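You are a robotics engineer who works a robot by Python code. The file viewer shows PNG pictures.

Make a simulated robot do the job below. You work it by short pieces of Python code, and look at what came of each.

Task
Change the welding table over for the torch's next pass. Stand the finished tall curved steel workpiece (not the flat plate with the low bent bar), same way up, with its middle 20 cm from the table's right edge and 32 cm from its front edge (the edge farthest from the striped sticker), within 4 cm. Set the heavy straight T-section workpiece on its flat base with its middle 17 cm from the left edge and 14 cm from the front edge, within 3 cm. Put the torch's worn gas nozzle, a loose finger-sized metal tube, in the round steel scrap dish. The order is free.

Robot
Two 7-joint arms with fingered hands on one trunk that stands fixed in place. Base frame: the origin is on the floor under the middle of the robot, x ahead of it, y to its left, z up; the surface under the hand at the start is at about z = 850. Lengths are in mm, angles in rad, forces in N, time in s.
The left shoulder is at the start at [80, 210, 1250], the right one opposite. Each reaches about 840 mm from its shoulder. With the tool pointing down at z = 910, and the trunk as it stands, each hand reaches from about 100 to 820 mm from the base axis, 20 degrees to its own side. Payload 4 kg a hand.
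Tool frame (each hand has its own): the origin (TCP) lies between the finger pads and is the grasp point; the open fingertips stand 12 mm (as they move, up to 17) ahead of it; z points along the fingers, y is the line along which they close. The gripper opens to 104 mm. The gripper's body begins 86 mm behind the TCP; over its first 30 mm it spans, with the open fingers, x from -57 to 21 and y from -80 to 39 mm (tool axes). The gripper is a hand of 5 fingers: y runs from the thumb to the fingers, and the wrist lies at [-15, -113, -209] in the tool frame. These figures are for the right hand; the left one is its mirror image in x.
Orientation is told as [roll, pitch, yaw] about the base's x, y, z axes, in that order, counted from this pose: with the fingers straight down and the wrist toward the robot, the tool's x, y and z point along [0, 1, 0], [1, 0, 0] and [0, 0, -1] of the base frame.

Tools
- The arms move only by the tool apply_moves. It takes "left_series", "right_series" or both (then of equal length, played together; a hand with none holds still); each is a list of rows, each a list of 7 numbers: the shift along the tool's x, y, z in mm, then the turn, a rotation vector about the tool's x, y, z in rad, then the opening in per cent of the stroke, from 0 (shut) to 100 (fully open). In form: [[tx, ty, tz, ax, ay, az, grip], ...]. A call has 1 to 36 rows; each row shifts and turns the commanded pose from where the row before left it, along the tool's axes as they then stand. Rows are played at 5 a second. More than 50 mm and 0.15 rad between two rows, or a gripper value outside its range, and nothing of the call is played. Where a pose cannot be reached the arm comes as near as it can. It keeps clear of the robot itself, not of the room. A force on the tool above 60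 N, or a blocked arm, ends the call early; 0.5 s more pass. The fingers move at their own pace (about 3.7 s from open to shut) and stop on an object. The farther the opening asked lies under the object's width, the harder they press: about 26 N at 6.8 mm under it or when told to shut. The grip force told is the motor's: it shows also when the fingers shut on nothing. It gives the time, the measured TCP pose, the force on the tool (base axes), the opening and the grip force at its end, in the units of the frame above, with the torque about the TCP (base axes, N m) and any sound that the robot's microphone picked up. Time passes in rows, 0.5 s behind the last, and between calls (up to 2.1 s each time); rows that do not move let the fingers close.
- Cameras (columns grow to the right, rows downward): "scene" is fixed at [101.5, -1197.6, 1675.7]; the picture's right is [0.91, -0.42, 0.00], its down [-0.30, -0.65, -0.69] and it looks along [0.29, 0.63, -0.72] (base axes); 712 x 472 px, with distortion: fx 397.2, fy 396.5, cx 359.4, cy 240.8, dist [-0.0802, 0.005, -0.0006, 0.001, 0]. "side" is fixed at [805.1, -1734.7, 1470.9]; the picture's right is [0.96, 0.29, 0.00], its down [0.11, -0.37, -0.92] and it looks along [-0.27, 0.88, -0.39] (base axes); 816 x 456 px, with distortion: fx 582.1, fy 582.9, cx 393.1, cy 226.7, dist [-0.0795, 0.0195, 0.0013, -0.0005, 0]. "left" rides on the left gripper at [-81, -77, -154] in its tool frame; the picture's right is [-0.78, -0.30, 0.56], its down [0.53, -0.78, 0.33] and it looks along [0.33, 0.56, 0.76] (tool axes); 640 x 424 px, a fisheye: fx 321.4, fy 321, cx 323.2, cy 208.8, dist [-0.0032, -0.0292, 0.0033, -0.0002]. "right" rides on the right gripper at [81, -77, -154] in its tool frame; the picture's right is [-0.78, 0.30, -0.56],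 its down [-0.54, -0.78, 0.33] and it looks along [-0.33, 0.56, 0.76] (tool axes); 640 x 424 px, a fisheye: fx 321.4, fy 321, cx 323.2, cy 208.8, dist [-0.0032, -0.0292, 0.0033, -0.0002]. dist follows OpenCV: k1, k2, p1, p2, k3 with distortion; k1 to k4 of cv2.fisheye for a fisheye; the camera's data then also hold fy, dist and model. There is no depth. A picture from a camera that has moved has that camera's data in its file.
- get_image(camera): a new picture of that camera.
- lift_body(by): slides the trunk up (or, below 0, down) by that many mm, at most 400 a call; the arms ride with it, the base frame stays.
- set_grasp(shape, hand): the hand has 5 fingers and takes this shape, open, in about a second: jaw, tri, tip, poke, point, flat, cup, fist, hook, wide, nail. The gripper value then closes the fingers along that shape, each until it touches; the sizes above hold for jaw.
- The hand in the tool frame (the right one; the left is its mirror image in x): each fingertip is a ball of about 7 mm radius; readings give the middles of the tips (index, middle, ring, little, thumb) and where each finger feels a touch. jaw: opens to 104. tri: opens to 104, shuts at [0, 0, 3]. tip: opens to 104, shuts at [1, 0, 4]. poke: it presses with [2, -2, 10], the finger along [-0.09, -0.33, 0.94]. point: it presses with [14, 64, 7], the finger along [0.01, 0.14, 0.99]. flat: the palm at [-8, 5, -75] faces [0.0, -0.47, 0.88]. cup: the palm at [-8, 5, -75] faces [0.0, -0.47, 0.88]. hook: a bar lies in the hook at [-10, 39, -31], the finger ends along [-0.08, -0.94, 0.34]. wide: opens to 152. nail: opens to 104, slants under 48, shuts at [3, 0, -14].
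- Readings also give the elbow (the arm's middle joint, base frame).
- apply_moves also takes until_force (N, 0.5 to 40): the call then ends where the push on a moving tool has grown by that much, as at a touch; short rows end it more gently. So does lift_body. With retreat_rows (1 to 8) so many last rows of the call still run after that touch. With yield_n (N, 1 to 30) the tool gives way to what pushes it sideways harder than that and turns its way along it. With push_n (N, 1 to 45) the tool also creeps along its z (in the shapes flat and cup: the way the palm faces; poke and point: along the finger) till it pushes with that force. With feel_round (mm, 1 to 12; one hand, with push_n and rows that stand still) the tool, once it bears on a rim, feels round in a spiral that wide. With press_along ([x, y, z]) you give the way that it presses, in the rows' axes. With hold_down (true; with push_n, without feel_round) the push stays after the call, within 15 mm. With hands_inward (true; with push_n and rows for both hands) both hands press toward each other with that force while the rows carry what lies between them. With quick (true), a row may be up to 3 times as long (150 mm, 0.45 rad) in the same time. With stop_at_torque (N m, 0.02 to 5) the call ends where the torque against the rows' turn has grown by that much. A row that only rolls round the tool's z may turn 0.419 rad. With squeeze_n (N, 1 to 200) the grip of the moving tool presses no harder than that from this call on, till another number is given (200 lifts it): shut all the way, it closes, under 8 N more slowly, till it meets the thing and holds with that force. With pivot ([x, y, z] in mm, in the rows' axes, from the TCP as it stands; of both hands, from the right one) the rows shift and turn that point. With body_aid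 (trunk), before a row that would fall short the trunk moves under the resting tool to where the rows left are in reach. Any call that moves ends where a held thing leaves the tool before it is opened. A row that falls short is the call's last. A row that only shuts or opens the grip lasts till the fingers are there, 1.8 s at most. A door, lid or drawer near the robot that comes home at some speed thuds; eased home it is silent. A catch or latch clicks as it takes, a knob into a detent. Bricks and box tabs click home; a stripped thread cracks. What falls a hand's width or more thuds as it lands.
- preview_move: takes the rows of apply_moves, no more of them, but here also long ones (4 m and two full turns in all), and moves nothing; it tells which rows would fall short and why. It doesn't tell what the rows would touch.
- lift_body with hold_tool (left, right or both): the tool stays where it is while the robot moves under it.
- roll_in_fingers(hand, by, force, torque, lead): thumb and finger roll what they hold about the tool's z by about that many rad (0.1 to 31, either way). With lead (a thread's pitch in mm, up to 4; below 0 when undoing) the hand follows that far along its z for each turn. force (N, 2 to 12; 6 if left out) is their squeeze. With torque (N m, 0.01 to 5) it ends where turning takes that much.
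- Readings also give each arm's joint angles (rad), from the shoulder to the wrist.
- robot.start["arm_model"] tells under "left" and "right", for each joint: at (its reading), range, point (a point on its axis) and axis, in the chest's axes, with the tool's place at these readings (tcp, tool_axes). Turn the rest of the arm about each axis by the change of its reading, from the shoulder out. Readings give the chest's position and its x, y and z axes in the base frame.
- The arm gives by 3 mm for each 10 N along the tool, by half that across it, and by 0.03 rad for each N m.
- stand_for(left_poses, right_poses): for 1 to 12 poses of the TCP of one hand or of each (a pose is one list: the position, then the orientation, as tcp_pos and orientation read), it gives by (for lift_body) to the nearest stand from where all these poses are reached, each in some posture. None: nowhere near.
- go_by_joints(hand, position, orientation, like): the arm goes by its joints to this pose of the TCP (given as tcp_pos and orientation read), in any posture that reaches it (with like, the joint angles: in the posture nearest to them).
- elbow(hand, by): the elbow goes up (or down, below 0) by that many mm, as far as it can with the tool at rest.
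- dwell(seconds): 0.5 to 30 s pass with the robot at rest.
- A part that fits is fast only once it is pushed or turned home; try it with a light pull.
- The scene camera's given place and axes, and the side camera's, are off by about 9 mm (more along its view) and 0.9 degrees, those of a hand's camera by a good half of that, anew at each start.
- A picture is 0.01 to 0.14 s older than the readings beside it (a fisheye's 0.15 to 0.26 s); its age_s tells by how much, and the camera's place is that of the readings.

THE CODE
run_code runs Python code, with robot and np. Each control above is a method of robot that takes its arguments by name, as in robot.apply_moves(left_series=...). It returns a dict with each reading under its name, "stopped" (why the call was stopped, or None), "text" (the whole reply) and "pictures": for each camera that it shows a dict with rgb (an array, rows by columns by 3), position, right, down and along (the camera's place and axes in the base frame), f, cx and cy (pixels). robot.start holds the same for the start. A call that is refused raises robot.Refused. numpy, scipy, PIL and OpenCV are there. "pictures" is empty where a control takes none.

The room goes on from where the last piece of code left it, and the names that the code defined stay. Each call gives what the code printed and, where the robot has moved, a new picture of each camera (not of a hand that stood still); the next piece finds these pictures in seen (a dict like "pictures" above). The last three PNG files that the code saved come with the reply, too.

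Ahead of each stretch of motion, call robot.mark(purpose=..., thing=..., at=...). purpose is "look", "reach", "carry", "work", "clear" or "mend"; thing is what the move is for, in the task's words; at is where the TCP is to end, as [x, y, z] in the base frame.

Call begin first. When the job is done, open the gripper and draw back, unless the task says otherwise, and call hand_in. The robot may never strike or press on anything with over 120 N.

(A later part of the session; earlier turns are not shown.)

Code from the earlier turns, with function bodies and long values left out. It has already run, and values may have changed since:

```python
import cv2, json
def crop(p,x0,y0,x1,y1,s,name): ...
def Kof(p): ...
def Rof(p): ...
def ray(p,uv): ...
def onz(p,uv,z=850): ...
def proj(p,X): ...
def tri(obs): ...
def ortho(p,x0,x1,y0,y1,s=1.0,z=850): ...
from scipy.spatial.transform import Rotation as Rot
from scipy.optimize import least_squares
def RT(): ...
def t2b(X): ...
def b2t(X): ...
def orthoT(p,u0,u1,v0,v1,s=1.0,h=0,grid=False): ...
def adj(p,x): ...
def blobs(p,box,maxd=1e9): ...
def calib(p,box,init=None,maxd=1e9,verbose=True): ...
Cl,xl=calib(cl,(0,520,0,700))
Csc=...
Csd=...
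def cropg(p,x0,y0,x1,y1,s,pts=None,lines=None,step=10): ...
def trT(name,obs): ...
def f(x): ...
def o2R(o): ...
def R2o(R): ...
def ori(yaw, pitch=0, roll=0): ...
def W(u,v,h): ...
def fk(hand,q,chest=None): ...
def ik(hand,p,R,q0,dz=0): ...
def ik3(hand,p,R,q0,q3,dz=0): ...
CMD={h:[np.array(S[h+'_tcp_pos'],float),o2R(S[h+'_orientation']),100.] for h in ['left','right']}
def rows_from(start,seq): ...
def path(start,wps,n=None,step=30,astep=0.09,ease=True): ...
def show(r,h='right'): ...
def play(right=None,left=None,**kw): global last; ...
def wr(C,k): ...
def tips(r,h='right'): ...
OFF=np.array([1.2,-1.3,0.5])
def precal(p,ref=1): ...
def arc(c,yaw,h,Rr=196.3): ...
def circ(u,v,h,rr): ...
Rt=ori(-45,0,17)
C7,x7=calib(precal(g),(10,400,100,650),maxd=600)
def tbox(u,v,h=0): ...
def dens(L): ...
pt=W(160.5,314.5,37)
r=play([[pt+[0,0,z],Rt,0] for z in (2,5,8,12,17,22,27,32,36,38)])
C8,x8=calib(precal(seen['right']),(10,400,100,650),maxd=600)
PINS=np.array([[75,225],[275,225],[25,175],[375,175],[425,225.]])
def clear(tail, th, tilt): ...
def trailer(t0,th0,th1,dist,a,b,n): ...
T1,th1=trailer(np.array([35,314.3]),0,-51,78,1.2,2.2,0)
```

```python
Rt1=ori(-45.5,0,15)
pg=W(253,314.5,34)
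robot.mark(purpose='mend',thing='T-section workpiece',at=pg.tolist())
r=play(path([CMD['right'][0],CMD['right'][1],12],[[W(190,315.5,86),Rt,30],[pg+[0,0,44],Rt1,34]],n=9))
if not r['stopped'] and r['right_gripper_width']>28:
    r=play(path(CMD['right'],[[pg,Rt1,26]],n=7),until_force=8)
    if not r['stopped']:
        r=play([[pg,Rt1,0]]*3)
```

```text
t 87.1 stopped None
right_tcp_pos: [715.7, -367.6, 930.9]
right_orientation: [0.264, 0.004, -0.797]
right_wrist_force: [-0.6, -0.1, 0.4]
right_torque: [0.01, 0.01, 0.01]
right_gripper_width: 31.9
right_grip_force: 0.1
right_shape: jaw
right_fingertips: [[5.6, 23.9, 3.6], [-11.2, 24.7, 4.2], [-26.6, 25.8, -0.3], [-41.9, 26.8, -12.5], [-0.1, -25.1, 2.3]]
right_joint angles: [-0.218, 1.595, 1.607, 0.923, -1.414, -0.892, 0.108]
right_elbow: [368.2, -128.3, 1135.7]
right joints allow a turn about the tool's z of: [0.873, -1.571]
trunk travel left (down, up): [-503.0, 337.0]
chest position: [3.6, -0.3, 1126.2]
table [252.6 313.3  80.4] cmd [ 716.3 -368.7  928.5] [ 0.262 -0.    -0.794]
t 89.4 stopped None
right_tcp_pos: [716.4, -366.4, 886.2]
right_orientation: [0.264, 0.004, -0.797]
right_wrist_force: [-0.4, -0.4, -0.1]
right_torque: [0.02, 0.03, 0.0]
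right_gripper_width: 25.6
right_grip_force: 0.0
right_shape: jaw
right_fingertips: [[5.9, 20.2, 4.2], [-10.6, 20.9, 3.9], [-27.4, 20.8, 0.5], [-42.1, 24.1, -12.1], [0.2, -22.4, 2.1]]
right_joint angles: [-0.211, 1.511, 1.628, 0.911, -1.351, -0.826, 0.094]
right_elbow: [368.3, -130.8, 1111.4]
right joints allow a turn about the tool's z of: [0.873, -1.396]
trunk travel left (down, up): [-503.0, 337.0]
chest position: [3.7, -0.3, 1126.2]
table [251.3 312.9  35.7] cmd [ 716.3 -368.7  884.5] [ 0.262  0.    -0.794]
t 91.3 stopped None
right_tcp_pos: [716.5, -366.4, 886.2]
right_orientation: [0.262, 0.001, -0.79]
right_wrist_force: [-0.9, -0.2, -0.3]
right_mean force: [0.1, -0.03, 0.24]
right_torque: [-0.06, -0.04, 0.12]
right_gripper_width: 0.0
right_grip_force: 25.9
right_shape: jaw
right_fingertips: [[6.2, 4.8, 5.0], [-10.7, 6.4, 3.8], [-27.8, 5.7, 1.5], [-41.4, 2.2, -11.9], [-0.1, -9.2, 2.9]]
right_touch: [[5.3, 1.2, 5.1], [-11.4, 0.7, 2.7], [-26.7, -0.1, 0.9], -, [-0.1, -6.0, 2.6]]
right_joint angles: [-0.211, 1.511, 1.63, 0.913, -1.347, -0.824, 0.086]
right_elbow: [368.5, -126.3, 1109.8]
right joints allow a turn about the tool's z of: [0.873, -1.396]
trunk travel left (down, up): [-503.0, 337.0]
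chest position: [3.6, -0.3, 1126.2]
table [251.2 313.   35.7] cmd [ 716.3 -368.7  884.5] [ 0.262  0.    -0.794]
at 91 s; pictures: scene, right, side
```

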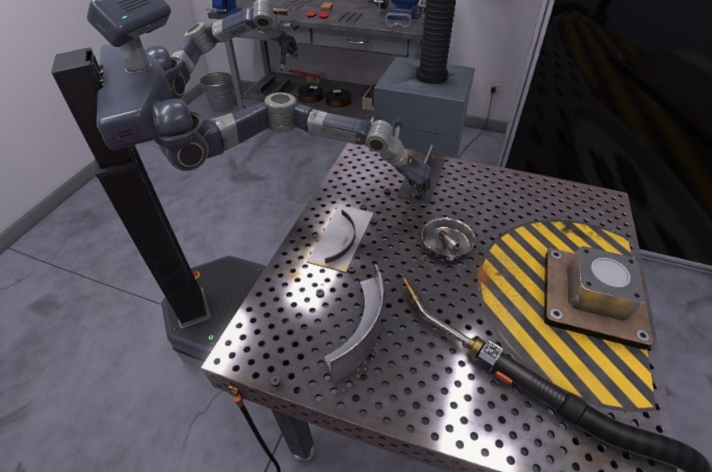

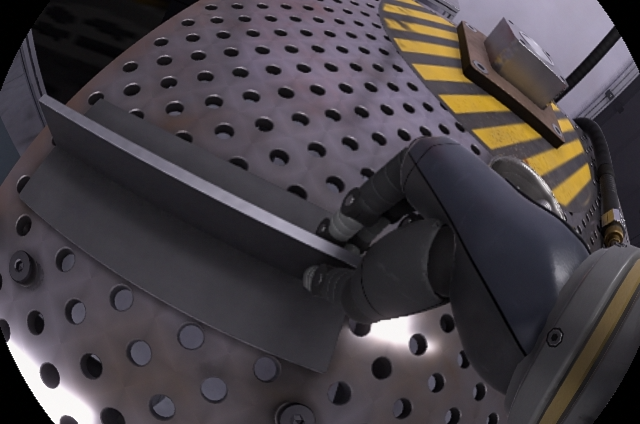

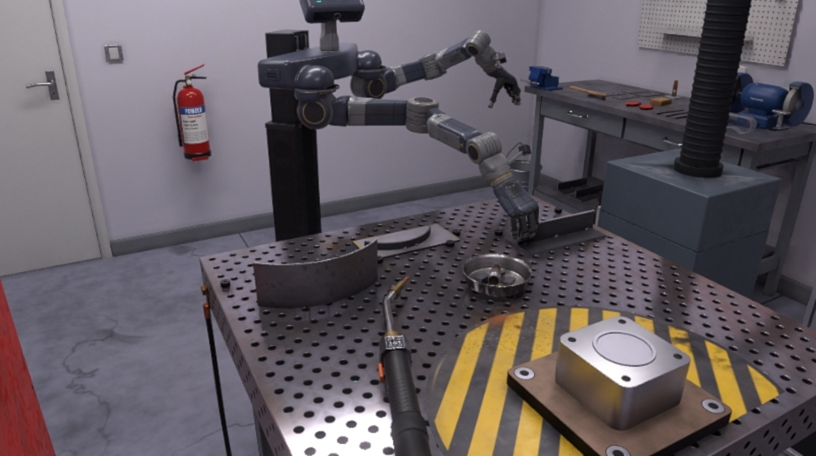

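```python
G0=seen['right']
def Tpose(tail,th,tilt):
    R=RT()@Rot.from_euler('ZY',np.radians([th,-tilt])).as_matrix()
    return W(tail[0],tail[1],0),R
def attach(tail,th):
    p,R=Tpose(tail,th,0); return R.T@(CMD['right'][0]-p),R.T@CMD['right'][1]
def hand(tail,th,tilt):
    p,R=Tpose(tail,th,tilt); return [p+R@AT[0],R@AT[1],0]
tail0=np.array([35.5,318.5]);th0=-1.5
AT=attach(tail0,th0)
T1,th1=trailer(tail0,th0,-51,80,1.1,2.0,0);print(T1[-1])
robot.mark(purpose='carry',thing='T-section workpiece',at=hand(T1[-1],-51,0)[0].tolist())
r=play([hand(tail0,th0,t) for t in (0.4,1,1.8,2.7,3.5,4)])
```

```text
[112.567 301.352]
t 92.9 stopped None
right_tcp_pos: [718.3, -366.3, 895.8]
right_orientation: [0.192, 0.005, -0.792]
right_wrist_force: [-2.8, -0.6, -13.0]
right_torque: [-0.02, -0.05, 0.1]
right_gripper_width: 0.0
right_grip_force: 26.0
right_shape: jaw
right_fingertips: [[6.2, 4.8, 5.0], [-10.7, 6.4, 3.8], [-27.7, 5.5, 1.1], [-41.4, 2.2, -11.9], [-1.3, -10.8, 2.8]]
right_touch: [[6.2, 1.2, 5.1], [-11.5, 0.9, 2.8], [-28.2, 1.5, 1.6], -, [-1.5, -6.6, 2.5]]
right_joint angles: [-0.215, 1.517, 1.58, 0.864, -1.447, -0.866, 0.173]
right_elbow: [368.8, -125.8, 1115.3]
right joints allow a turn about the tool's z of: [0.698, -1.396]
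trunk travel left (down, up): [-503.0, 337.0]
chest position: [6.5, -0.0, 1130.3]
table [249.9 314.2  45.3] cmd [ 718.4 -366.7  899.6] [ 0.192  0.001 -0.794]
at 93 s; pictures: scene, right, side
```

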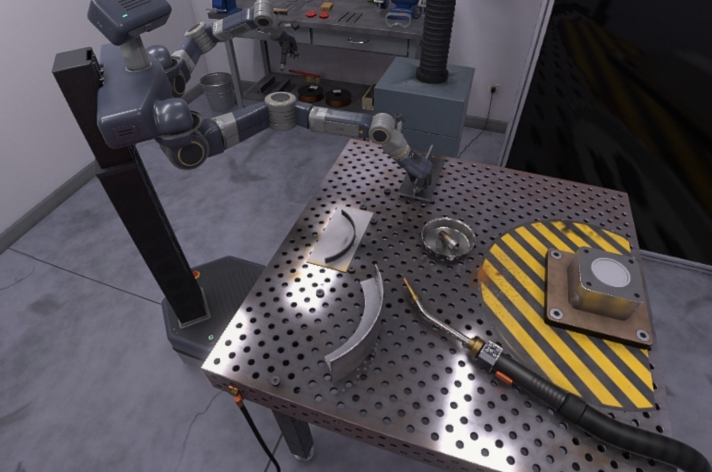

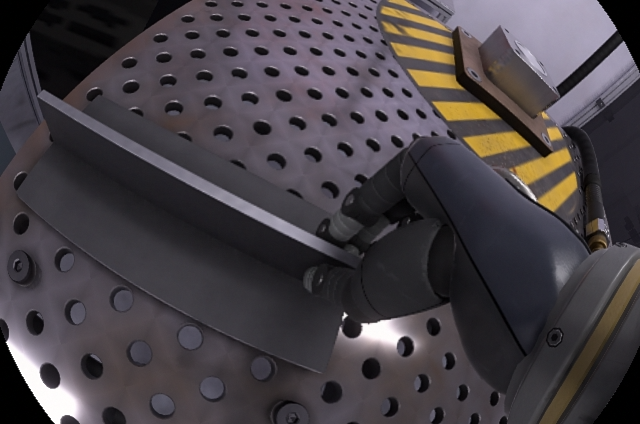

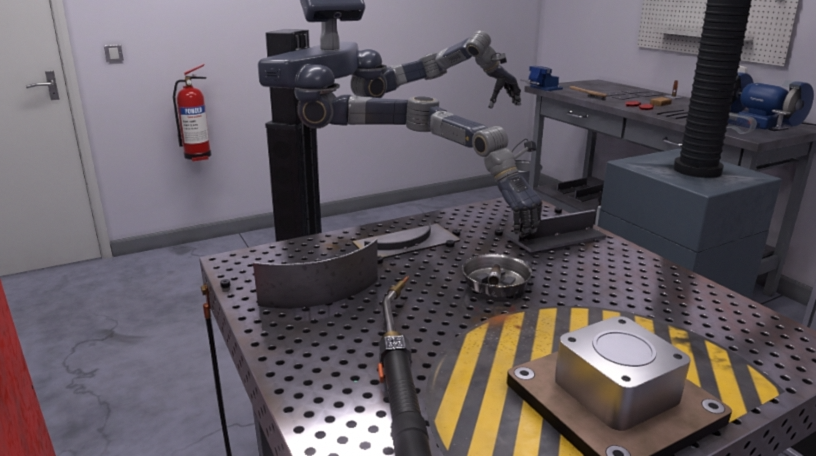

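```python
n=30
s=np.arange(1,n+1)/n; s=0.25*s+0.75*(1-np.cos(np.pi*s))/2
seq=[hand(T1[int(round(400*x))],th1[int(round(400*x))],min(9,4+1.0*(i+1))) for i,x in enumerate(s)]
pv=robot.preview_move(right_series=rows_from(CMD['right'],seq))['text'];print(pv)
if pv.startswith('every'): r=play(seq)
```

```text
every row is in reach
right fingertips at the last pose, as now bent (base frame): [[604.0, -244.0, 915.0], [587.0, -244.0, 915.0], [570.0, -241.0, 916.0], [555.0, -237.0, 927.0], [598.0, -228.0, 917.0]]
t 99.9 stopped None
right_tcp_pos: [598.8, -239.3, 918.1]
right_orientation: [0.108, 0.003, -1.66]
right_wrist_force: [0.8, 0.0, -12.8]
right_torque: [-0.07, -0.08, 0.08]
right_gripper_width: 0.0
right_grip_force: 26.4
right_shape: jaw
right_fingertips: [[5.6, 4.5, 5.3], [-10.9, 5.1, 4.3], [-27.6, 5.3, -0.6], [-41.4, 2.2, -11.9], [-1.3, -10.8, 2.8]]
right_touch: [[6.1, 1.0, 4.7], [-11.0, 0.9, 3.9], [-27.2, -0.2, -1.0], -, [-0.6, -5.8, 3.1]]
right_joint angles: [-0.7, 1.435, 1.332, 1.086, -1.929, -1.445, 1.339]
right_elbow: [293.4, -4.6, 1082.1]
right joints allow a turn about the tool's z of: [0.873, -4.014]
trunk travel left (down, up): [-503.0, 337.0]
chest position: [5.4, 1.1, 1126.1]
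table [245.2 139.9  67.6] cmd [ 598.2 -239.5  918.1] [ 0.105  0.003 -1.658]
at 100 s; pictures: scene, right, side
```

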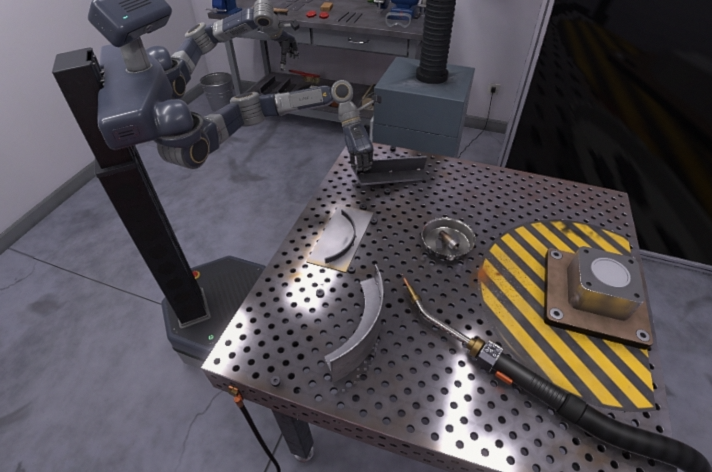

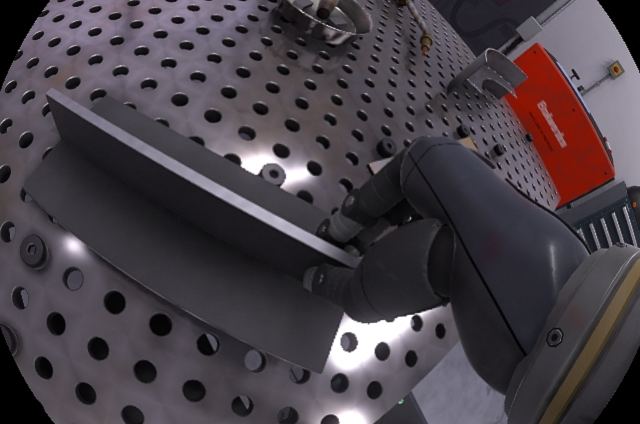

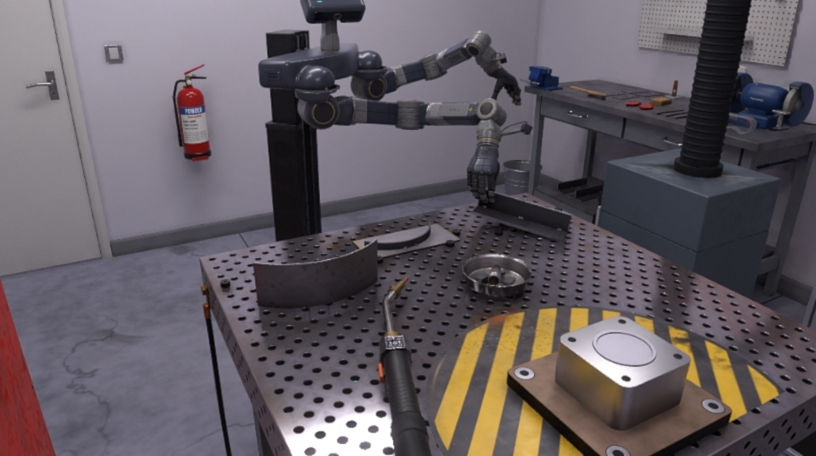

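```python
C9,x9=calib(precal(seen['right']),(10,500,10,600),maxd=600)
def Tlines(tail,th,tilt):
    p,R=Tpose(tail,th,tilt);p=p-OFF
    return dens([np.array(l)@R.T+p for l in ([[0,-53,8],[250,-53,8],[250,53,8],[0,53,8],[0,-53,8]],[[0,-4,58.5],[250,-4,58.5],[250,4,58.5],[0,4,58.5],[0,-4,58.5]])])
def fitT(obs,x0):
    def f(x):
        p,R=Tpose(x[:2],x[2],x[3]);return np.concatenate([proj(c,R@np.array(X)+p-OFF)[0]-uv for c,X,uv in obs])
    r=least_squares(f,x0);print(r.x,r.fun.round(1));return r.x
xT=fitT([(C9,(0,-53,8),(23,185)),(C9,(250,-53,8),(322,372)),(C9,(0,0,58.5),(48.5,91.5)),(C9,(0,53,8),(107,94))],[112,301,-51,8])
print(clear(xT[:2],xT[2],0))
cropg(C9,0,60,420,424,3.3,lines=Tlines(xT[:2],xT[2],xT[3]),step=20).save('a.png')
q0=np.array(r['right_joint angles'])
a=np.array([np.cos(np.radians(xT[2])),np.sin(np.radians(xT[2]))])
for sg in [25,35]:
  for roll in [30,35,40]:
    c=xT[:2]+a*sg
    q,e,pts=ik('right',W(c[0],c[1],43),ori(-45.2+xT[2],0,roll),q0,-122);print(sg,roll,q.round(2),round(e,1),np.linalg.norm(pts[5]-pts[1]).round())
```

```text
98 122 rms 0.7416508536902537 [ 4.6   -1.353  2.212] [0.009 0.059 0.137]
[116.075 307.764 -52.657   7.93 ] [-0.   0.9 -0.1  0.   0.6 -1.6 -0.7  0.9]
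['  18', '  11', '  88', '  61']
25 30 [-0.16  1.45  1.23  0.08 -2.01 -1.23  2.14] 10.6 598.0
25 35 [-0.17  1.44  1.21  0.08 -2.04 -1.18  2.23] 0.1 598.0
25 40 [-0.28  1.37  1.18  0.31 -2.   -1.07  2.21] 0.0 586.0
35 30 [-0.17  1.46  1.23  0.08 -2.01 -1.25  2.14] 2.8 598.0
35 35 [-0.27  1.4   1.21  0.28 -1.99 -1.14  2.13] 0.0 588.0
35 40 [-0.35  1.34  1.19  0.44 -1.96 -1.05  2.14] 0.0 577.0
at 100 s; pictures: a.png
```

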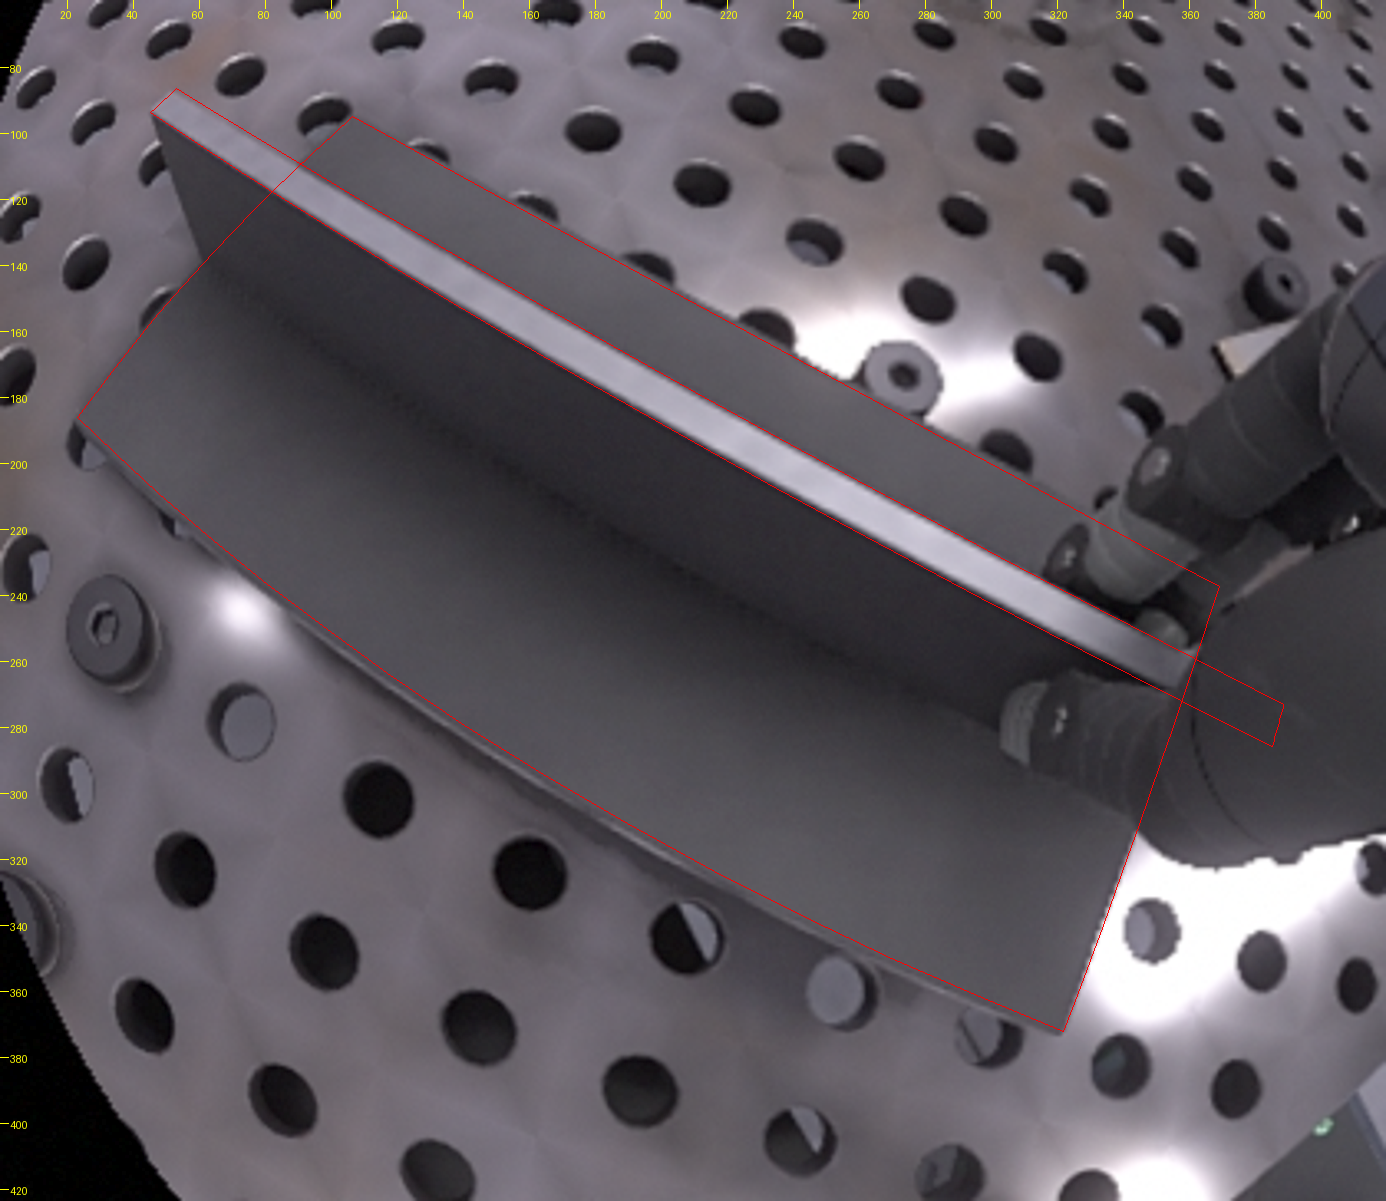

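```python
robot.mark(purpose='carry',thing='T-section workpiece',at=hand(T1[-1],-51,0)[0].tolist())
r=play([hand(T1[-1],-51,t) for t in (8.4,7.2,5.8,4.4,3.1,2,1.2,0.6,0.3)])
if not r['stopped'] and r['right_wrist_force'][2]>-5:
    p,R,_=CMD['right']
    robot.mark(purpose='clear',thing='T-section workpiece',at=(p+[0,0,50]).tolist())
    r=play([[p,R,g_] for g_ in (5,10,17,25,33)])
```

```text
t 102.2 stopped None
right_tcp_pos: [589.2, -238.4, 887.8]
right_orientation: [0.256, 0.002, -1.66]
right_wrist_force: [-0.1, 0.3, -12.0]
right_torque: [-0.08, 0.01, -0.03]
right_gripper_width: 0.0
right_grip_force: 26.1
right_shape: jaw
right_fingertips: [[6.2, 5.1, 5.1], [-10.9, 5.1, 4.3], [-27.6, 5.3, -0.6], [-41.4, 2.2, -11.9], [-1.3, -10.8, 2.8]]
right_touch: [[6.5, 0.5, 5.3], [-10.8, 2.0, 3.7], [-26.8, 0.3, -0.6], -, [-1.0, -6.3, 3.4]]
right_joint angles: [-0.82, 1.321, 1.372, 1.272, -1.829, -1.271, 1.393]
right_elbow: [262.4, 15.6, 1047.4]
right joints allow a turn about the tool's z of: [1.571, -4.189]
trunk travel left (down, up): [-503.0, 337.0]
chest position: [5.0, -0.0, 1128.2]
table [251.3 132.5  37.3] cmd [ 590.4 -238.7  885.6] [ 0.257  0.    -1.658]
at 102 s; pictures: scene, right, side
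```

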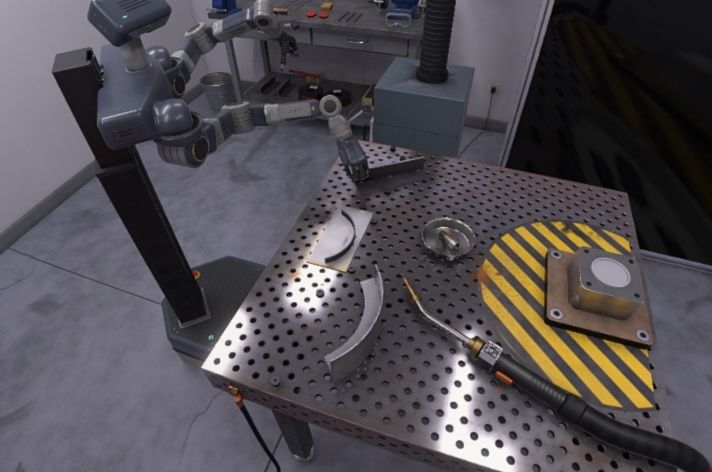

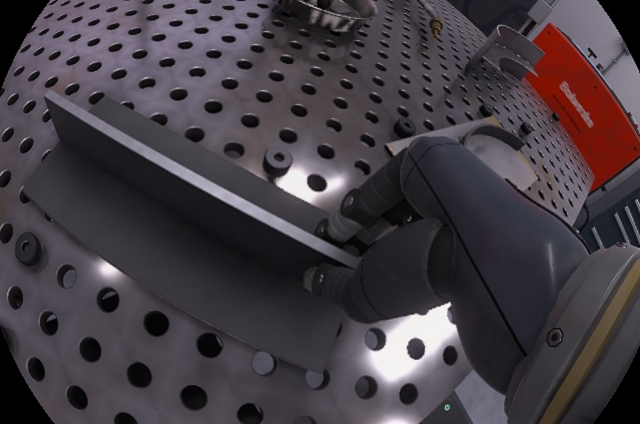

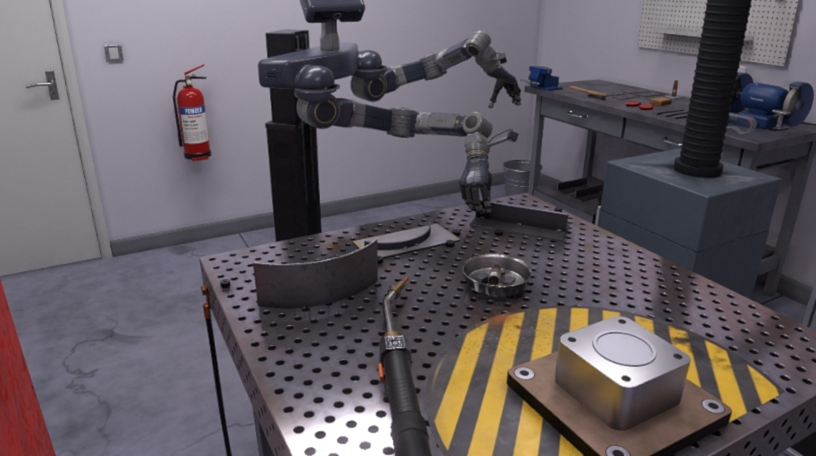

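```python
p,R,_=CMD['right']
r=play([[p+[0,0,-z],R,0] for z in (1.3,2.6,3.9,5.2,6.5,7.8)],until_force=11)
if r['right_wrist_force'][2]>-7:
    p,R,_=CMD['right']
    robot.mark(purpose='clear',thing='T-section workpiece',at=p.tolist())
    r=play([[p,R,g_] for g_ in (5,10,17,25,34)])
```

```text
t 103.9 stopped stopped in row 6 (right hand): the force on the tool changed by as much as was asked; the commanded pose now lies on the row's line, as far along as the tool got
right_tcp_pos: [589.0, -238.4, 887.6]
right_orientation: [0.256, 0.002, -1.66]
right_wrist_force: [1.5, -0.3, -8.1]
right_torque: [-0.04, -0.04, 0.02]
right_gripper_width: 0.0
right_grip_force: 25.8
right_shape: jaw
right_fingertips: [[6.2, 5.1, 5.1], [-10.9, 5.1, 4.3], [-27.6, 5.3, -0.6], [-41.4, 2.2, -11.9], [-0.3, -11.1, 3.6]]
right_touch: [[7.2, 1.4, 4.9], [-10.9, 0.7, 4.3], [-28.3, 0.3, -1.0], -, [-0.3, -6.2, 2.7]]
right_joint angles: [-0.822, 1.318, 1.367, 1.274, -1.824, -1.274, 1.391]
right_elbow: [259.2, 14.3, 1050.2]
right joints allow a turn about the tool's z of: [1.571, -4.189]
trunk travel left (down, up): [-503.0, 337.0]
chest position: [5.0, -0.0, 1128.1]
stopped in row 6 (right hand): the force on the tool changed by as much as was asked; the commanded pose now lies on the row's line, as far along as the tool got
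table [251.5 132.3  37.1] cmd [ 589.  -238.4  887.6] [ 0.256  0.002 -1.66 ]
at 104 s; pictures: scene, side
```

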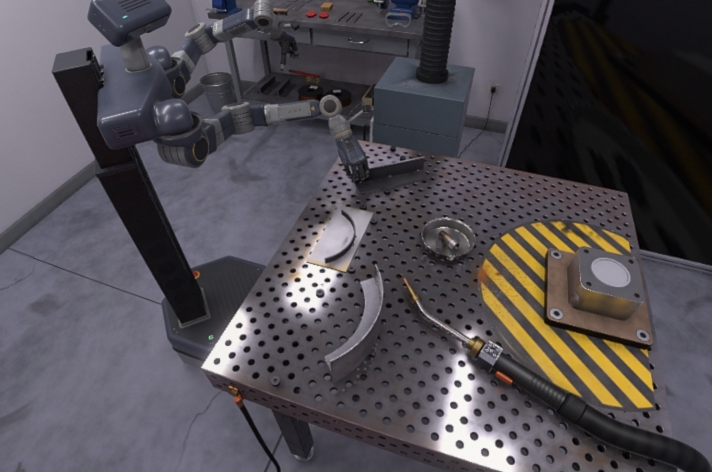

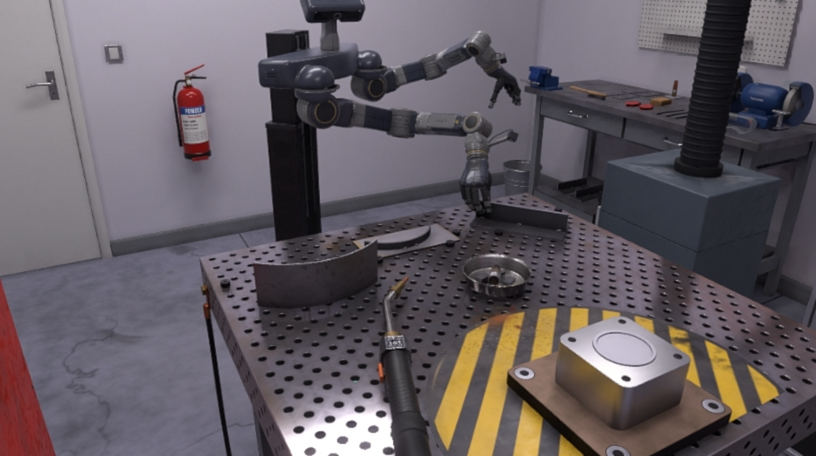

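```python
p,R,_=CMD['right'];p=p+[0,0,-2.4]
robot.mark(purpose='clear',thing='T-section workpiece',at=p.tolist())
r=play([[p,R,g_] for g_ in (0,5,10,17,26,36)])
CMD['right']=[np.array(r['right_tcp_pos'],float),o2R(r['right_orientation']),36]
g=robot.get_image(camera='right')['pictures']['right']
C10,x10=calib(precal(g),(10,500,10,600),maxd=600)
cropg(C10,0,60,420,424,3.3,lines=Tlines(xT[:2],xT[2],0),pts=tips(r)-OFF,step=20).save('a.png')
```

```text
t 107.0 stopped None
right_tcp_pos: [588.6, -238.6, 884.5]
right_orientation: [0.257, -0.002, -1.66]
right_wrist_force: [-0.8, -0.2, 0.2]
right_mean force: [0.17, 0.1, -0.09]
right_torque: [-0.01, -0.01, 0.02]
right_gripper_width: 37.3
right_grip_force: 0.0
right_shape: jaw
right_fingertips: [[6.0, 26.5, 4.4], [-10.9, 26.0, 4.3], [-28.3, 26.4, -0.3], [-42.5, 27.4, -11.8], [0.3, -26.8, 3.0]]
right_joint angles: [-0.819, 1.306, 1.368, 1.269, -1.817, -1.267, 1.4]
right_elbow: [263.4, 12.0, 1042.0]
right joints allow a turn about the tool's z of: [1.571, -4.189]
trunk travel left (down, up): [-503.0, 337.0]
chest position: [3.8, 1.0, 1127.7]
table [251.9 132.2  34. ] cmd [ 589.  -238.4  885.2] [ 0.256  0.002 -1.66 ]
104 119 rms 0.6473287054663381 [ 3.332 -3.437  3.393] [0.215 0.075 0.091]
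at 107 s; pictures: scene, right, side, a.png
```

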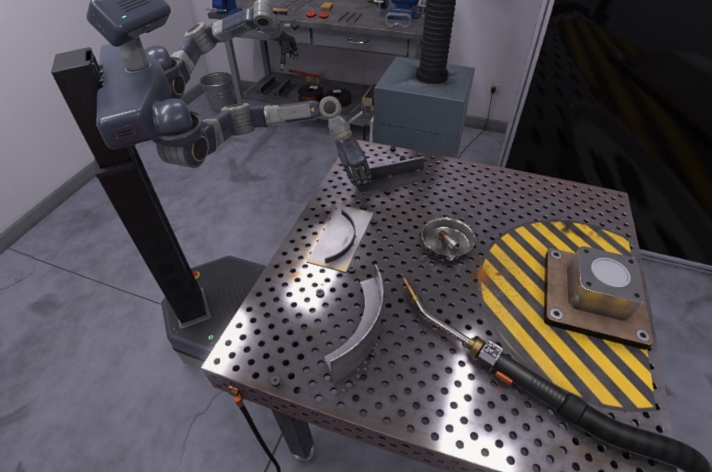

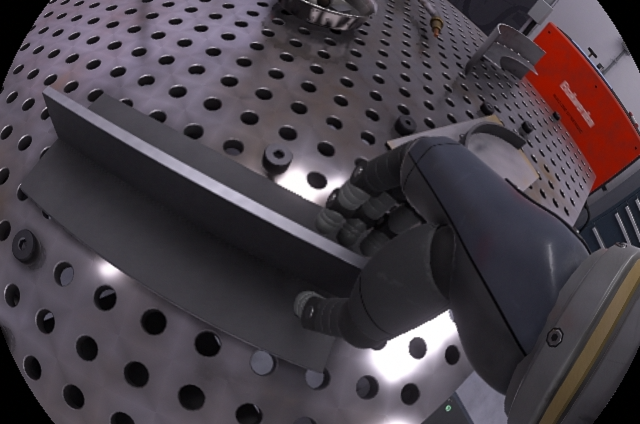

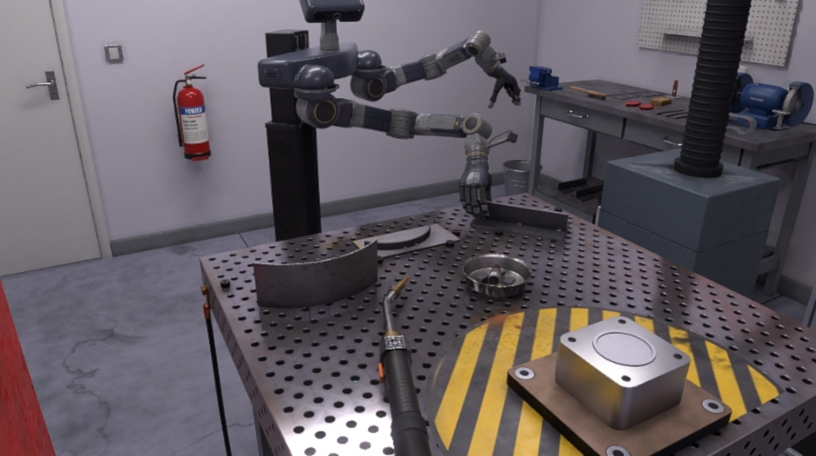

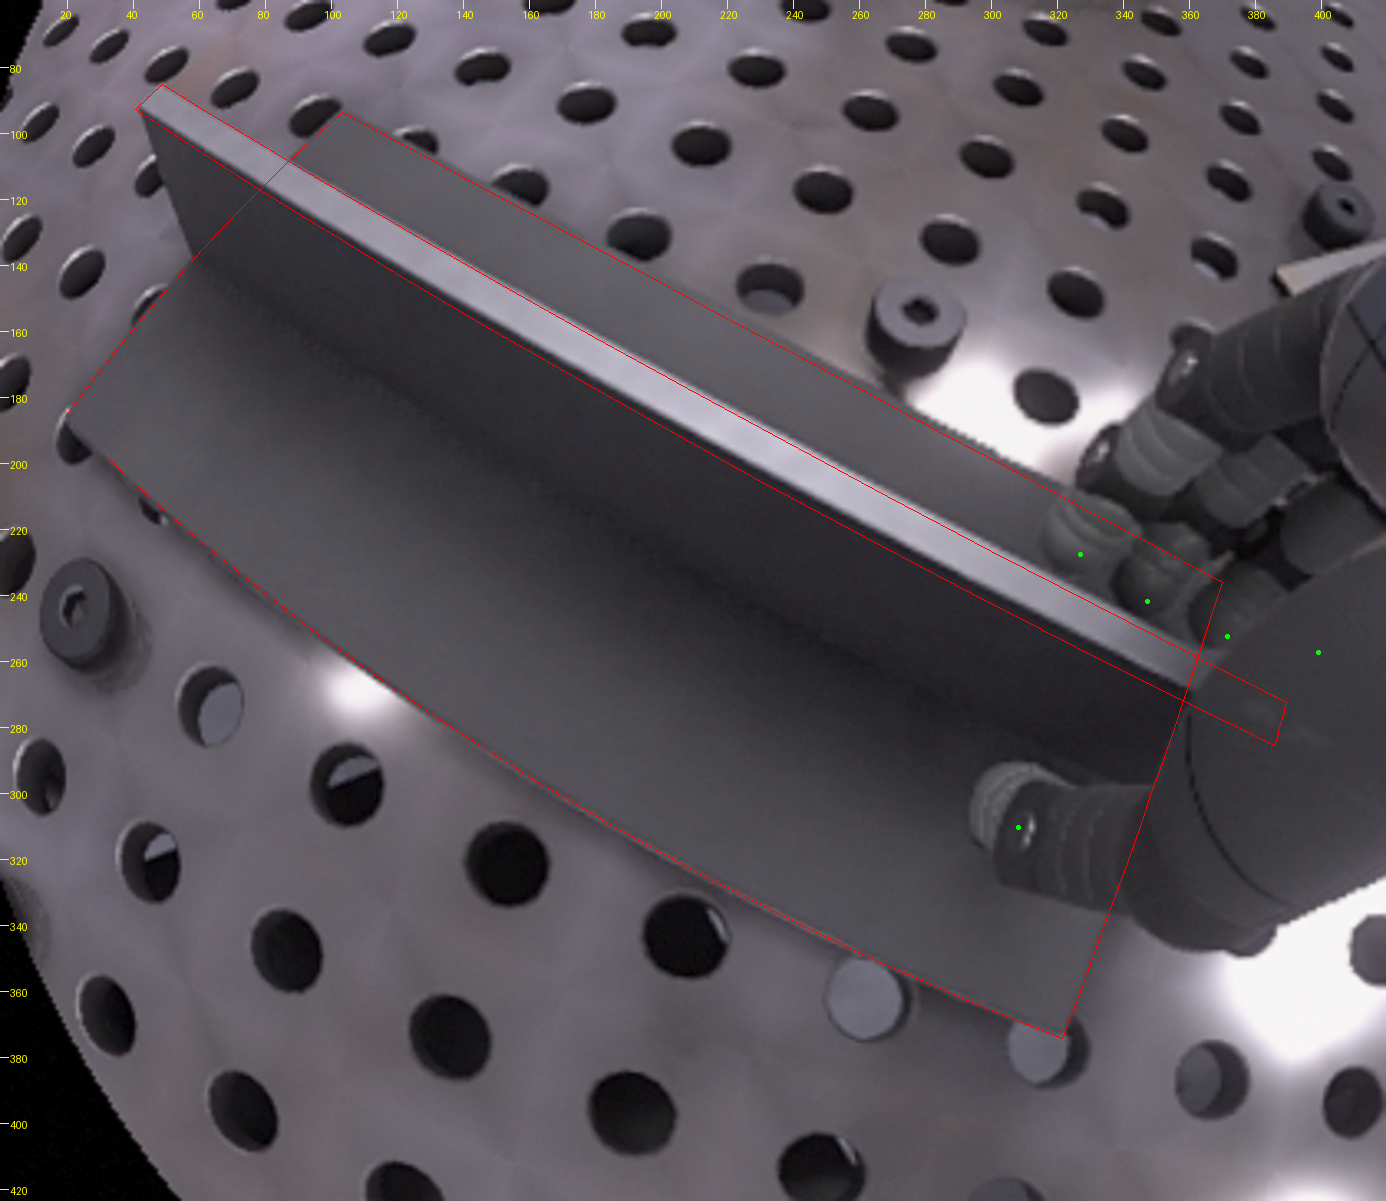

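```python
Lend=np.array([116.5,307.5]);thT=-52.5
a=np.array([np.cos(np.radians(thT)),np.sin(np.radians(thT))]);nn=np.array([-a[1],a[0]])
def onweb(s,h): c=Lend+a*s+nn*0.7; return W(c[0],c[1],h)
Rt2=ori(-96.2,0,34); pg2=onweb(43,38)
seq=path(CMD['right'],[[onweb(130,56),ori(-96,0,27),38],[pg2,Rt2,32]],n=18)
pv=robot.preview_move(right_series=rows_from(CMD['right'],seq))['text'];print(pv)
if pv.startswith('every'):
    robot.mark(purpose='reach',thing='T-section workpiece',at=pg2.tolist())
    r=play(seq)
    if not r['stopped'] and np.linalg.norm(r['right_wrist_force'])<3 and np.linalg.norm(r['right_tcp_pos']-pg2)<6:
        r=play([[pg2,Rt2,0]]*3)
```

```text
every row is in reach
right fingertips at the last pose, as now bent (base frame): [[772.0, -288.0, 888.0], [758.0, -287.0, 879.0], [741.0, -285.0, 873.0], [722.0, -285.0, 874.0], [772.0, -235.0, 886.0]]
t 111.0 stopped None
right_tcp_pos: [767.9, -261.4, 888.0]
right_orientation: [0.591, -0.001, -1.68]
right_wrist_force: [0.8, 0.5, -0.8]
right_torque: [-0.02, -0.01, 0.02]
right_gripper_width: 35.2
right_grip_force: 0.1
right_shape: jaw
right_fingertips: [[6.0, 23.9, 4.3], [-10.9, 24.4, 4.2], [-28.2, 25.0, 0.3], [-41.9, 27.3, -10.9], [0.0, -24.6, 2.8]]
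right_joint angles: [-0.323, 1.349, 1.127, 0.422, -1.847, -1.122, 2.021]
right_elbow: [350.2, -100.3, 1056.7]
right joints allow a turn about the tool's z of: [0.175, -0.873]
trunk travel left (down, up): [-503.0, 337.0]
chest position: [4.1, 1.7, 1128.4]
table [140.7 274.7  37.5] cmd [ 765.5 -262.5  888.5] [ 0.593 -0.    -1.679]
t 113.2 stopped None
right_tcp_pos: [767.4, -263.5, 887.0]
right_orientation: [0.588, -0.007, -1.673]
right_wrist_force: [-0.5, -2.4, -0.1]
right_mean force: [-0.36, -0.56, 0.03]
right_torque: [-0.12, 0.05, 0.2]
right_gripper_width: 0.0
right_grip_force: 26.5
right_shape: jaw
right_fingertips: [[7.3, 3.8, 3.4], [-12.6, 4.3, 4.1], [-28.0, 3.9, 1.1], [-43.3, 3.2, -11.5], [0.8, -11.9, 3.4]]
right_touch: [[7.6, -0.2, 3.9], [-12.4, 0.0, 4.2], [-27.7, -1.1, 1.1], [-43.2, -1.7, -10.8], [-0.3, -7.5, 2.2]]
right_joint angles: [-0.325, 1.347, 1.129, 0.429, -1.845, -1.117, 2.011]
right_elbow: [350.7, -99.0, 1053.5]
right joints allow a turn about the tool's z of: [0.175, -0.873]
trunk travel left (down, up): [-503.0, 337.0]
chest position: [3.7, 1.4, 1128.4]
table [142.6 275.8  36.5] cmd [ 765.5 -262.5  888.5] [ 0.593  0.    -1.679]
at 113 s; pictures: scene, right, side
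```

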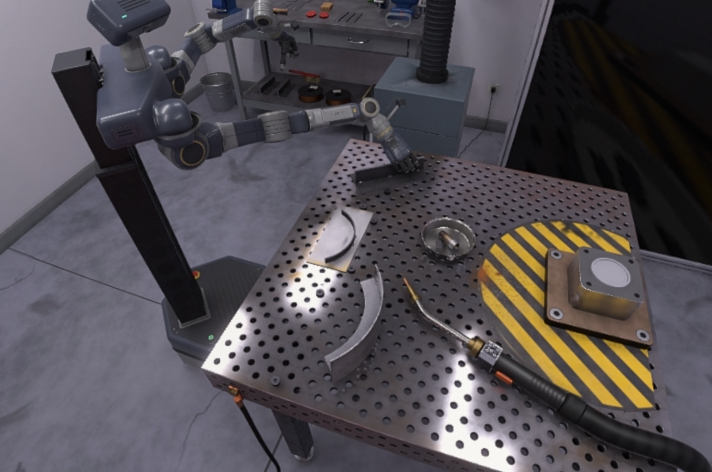

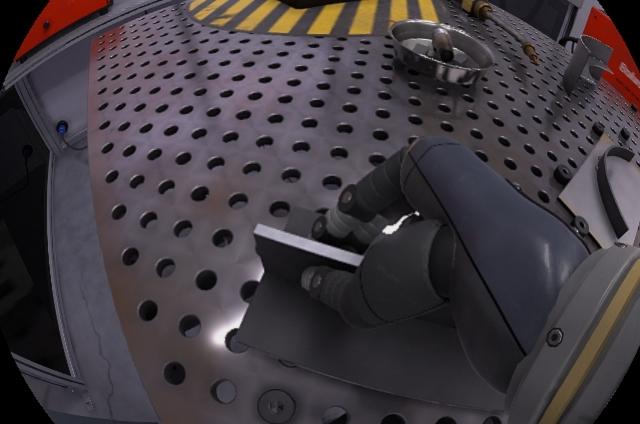

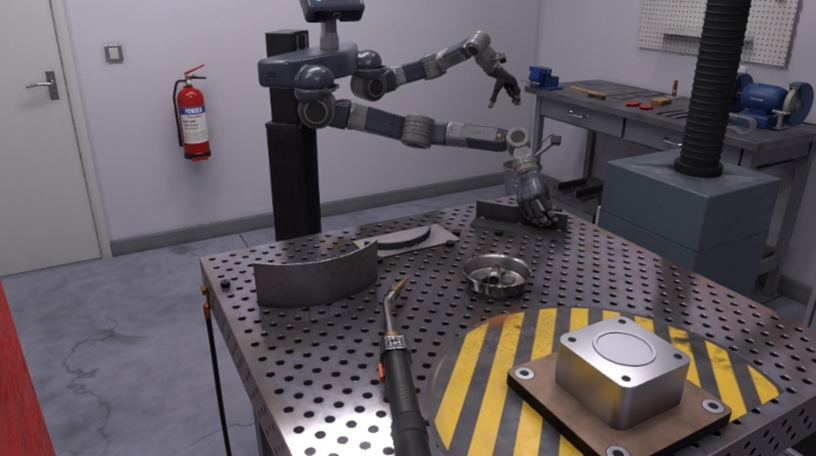

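```python
Rend=Lend+250*a
AT=attach(Rend,127.5)
t=np.linspace(0,1,401);th2=127.5+(177-127.5)*t**1.2
w=t**0.6*(1-t)**2.2;w=w/w.sum()*38
T2=Rend+np.cumsum(w[:,None]*np.c_[np.cos(np.radians(th2)),np.sin(np.radians(th2))],0)
q=np.array(r['right_joint angles'])
for i in range(0,401,40):
    h_=hand(T2[i],th2[i],8.5);q,e,pts=ik('right',h_[0],h_[1],q,-122)
    print(T2[i].round(),round(th2[i]),b2t(h_[0]).round(),clear(T2[i],th2[i],7.3),q.round(2),np.linalg.norm(pts[5]-pts[1]).round(),b2t(pts[3]).round())
n=27
s=np.arange(1,n+1)/n; s=0.25*s+0.75*(1-np.cos(np.pi*s))/2
seqA=[hand(Rend,127.5,x) for x in (0.4,1,2,3.3,4.7,6,7)]
seqB=[hand(T2[int(round(400*x))],th2[int(round(400*x))],min(8.5,7+0.6*(i+1))) for i,x in enumerate(s)]
print(robot.preview_move(right_series=rows_from(CMD['right'],seqA+seqB+[hand((296,130),177,8.5),hand((296,130),177,0)]))['text'])
```

```text
[269. 109.] 128 [148. 269.  69.] ['  18', '  11', '  88', '  61'] [-0.47  1.29  1.13  0.71 -1.8  -1.    1.98] 548.0 [ 315. -174.  186.]
[266. 113.] 131 [137. 266.  69.] ['   7', '  15', '  77', '  62'] [-0.48  1.29  1.14  0.72 -1.78 -0.96  1.93] 547.0 [ 315. -177.  186.]
[261. 118.] 135 [122. 261.  69.] ['over+13', '  20', '  63', '  67'] [-0.49  1.29  1.15  0.72 -1.76 -0.92  1.87] 547.0 [ 314. -179.  188.]
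[256. 123.] 139 [106. 255.  69.] ['over+13', '  25', '  46', '  73'] [-0.5   1.3   1.17  0.73 -1.72 -0.87  1.79] 546.0 [ 312. -183.  189.]
[251. 127.] 144 [ 90. 246.  69.] ['over+12', '  29', '  29', '  81'] [-0.52  1.3   1.2   0.75 -1.67 -0.81  1.7 ] 544.0 [ 311. -188.  191.]
[247. 129.] 149 [ 76. 234.  69.] ['over+12', '  32', '  10', '  89'] [-0.55  1.31  1.24  0.78 -1.61 -0.76  1.57] 539.0 [ 309. -196.  193.]
[243. 131.] 154 [ 64. 220.  69.] ['over+11', '  33', 'over+14', '  97'] [-0.58  1.31  1.28  0.83 -1.53 -0.71  1.42] 533.0 [ 306. -207.  195.]
[241. 132.] 160 [ 55. 203.  69.] ['over+11', '  34', 'over+14', ' 104'] [-0.62  1.32  1.33  0.89 -1.42 -0.67  1.24] 524.0 [ 304. -218.  198.]
[240. 133.] 165 [ 48. 185.  69.] ['over+10', '  35', 'over+14', ' 110'] [-0.66  1.32  1.37  0.96 -1.28 -0.65  1.02] 514.0 [ 303. -230.  201.]
[239. 133.] 171 [ 43. 166.  69.] ['over +9', '  36', 'over+14', ' 116'] [-0.7   1.32  1.39  1.03 -1.12 -0.66  0.8 ] 502.0 [ 302. -241.  200.]
[239. 133.] 177 [ 41. 146.  69.] ['  19', '  39', 'over+14', ' 121'] [-0.73  1.31  1.4   1.1  -0.94 -0.7   0.59] 491.0 [ 303. -251.  197.]
every row is in reach
right fingertips at the last pose, as now bent (base frame): [[721.0, -127.0, 889.0], [709.0, -138.0, 879.0], [699.0, -148.0, 872.0], [684.0, -161.0, 875.0], [706.0, -120.0, 887.0]]
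at 113 s; pictures: scene, side
```

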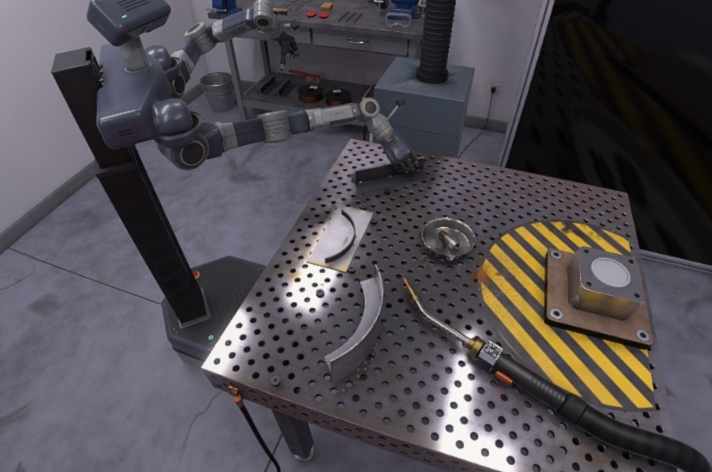

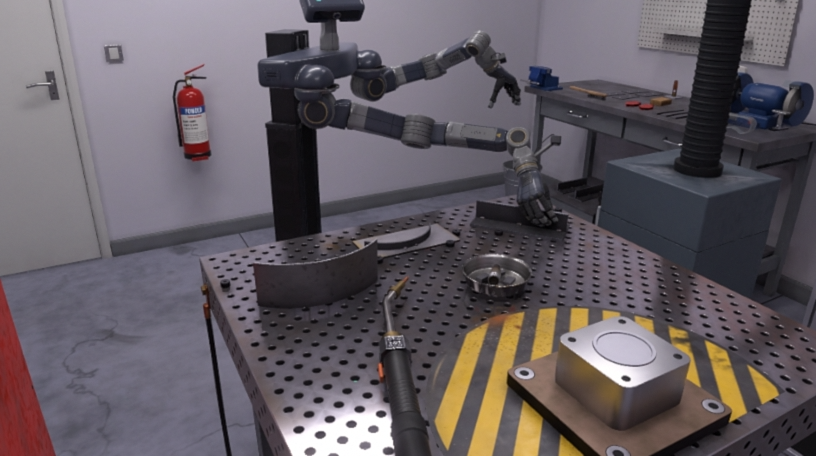

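```python
robot.mark(purpose='carry',thing='T-section workpiece',at=hand((296,131),177,0)[0].tolist())
r=play(seqA)
g=robot.get_image(camera='right')['pictures']['right']
A_=cv2.cvtColor(seen['right']['rgb'],cv2.COLOR_RGB2GRAY);B_=cv2.cvtColor(g['rgb'],cv2.COLOR_RGB2GRAY)
m=cv2.matchTemplate(B_[215:275,275:320],A_[233:257,280:315],cv2.TM_CCOEFF_NORMED);sh=np.array(cv2.minMaxLoc(m)[3])-[5,18];print('web shift px',sh,m.max())
if not r['stopped'] and r['right_wrist_force'][2]<-10 and abs(sh[1]-0.33*sh[0])<7:
    r=play(seqB)
```

```text
t 115.5 stopped None
right_tcp_pos: [762.1, -261.7, 913.9]
right_orientation: [0.718, -0.004, -1.675]
right_wrist_force: [2.5, -1.2, -12.6]
right_torque: [-0.19, -0.03, 0.16]
right_gripper_width: 0.0
right_grip_force: 26.9
right_shape: jaw
right_fingertips: [[7.3, 3.8, 3.4], [-12.6, 4.3, 4.1], [-27.6, 3.8, 0.1], [-41.8, 4.0, -10.5], [0.4, -12.3, 2.8]]
right_touch: [[6.6, -1.3, 4.2], [-12.0, -1.2, 4.0], [-27.4, -1.1, 0.8], [-42.2, -1.2, -10.5], [-0.2, -7.8, 3.4]]
right_joint angles: [-0.469, 1.307, 1.175, 0.705, -1.843, -1.0, 1.967]
right_elbow: [327.1, -62.4, 1042.4]
right joints allow a turn about the tool's z of: [0.524, -0.698]
trunk travel left (down, up): [-503.0, 337.0]
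chest position: [6.5, 0.6, 1127.5]
table [145.1 270.8  63.4] cmd [ 759.4 -261.7  913.4] [ 0.716 -0.003 -1.679]
web shift px [-1  4] 0.99361193
t 122.1 stopped None
right_tcp_pos: [747.8, -95.9, 920.4]
right_orientation: [0.744, -0.004, -0.809]
right_wrist_force: [1.2, 0.7, -14.3]
right_torque: [-0.1, -0.07, 0.02]
right_gripper_width: 0.0
right_grip_force: 25.9
right_shape: jaw
right_fingertips: [[5.4, 4.6, 4.8], [-10.1, 4.5, 3.8], [-28.2, 3.1, -0.2], [-41.9, 1.5, -11.5], [0.7, -11.4, 2.7]]
right_touch: [[6.3, 0.3, 5.1], [-10.0, -1.0, 3.7], [-26.5, -1.2, 0.1], [-42.7, -4.1, -11.9], [1.1, -7.5, 3.3]]
right_joint angles: [-0.756, 1.414, 1.555, 1.129, -1.005, -0.63, 0.469]
right_elbow: [280.9, 6.0, 1080.6]
right joints allow a turn about the tool's z of: [1.222, -2.269]
trunk travel left (down, up): [-503.0, 337.0]
chest position: [7.7, 1.7, 1125.9]
table [ 38.4 143.1  69.9] cmd [746.6 -97.9 918.7] [ 0.742 -0.004 -0.815]
at 122 s; pictures: scene, right, side
```

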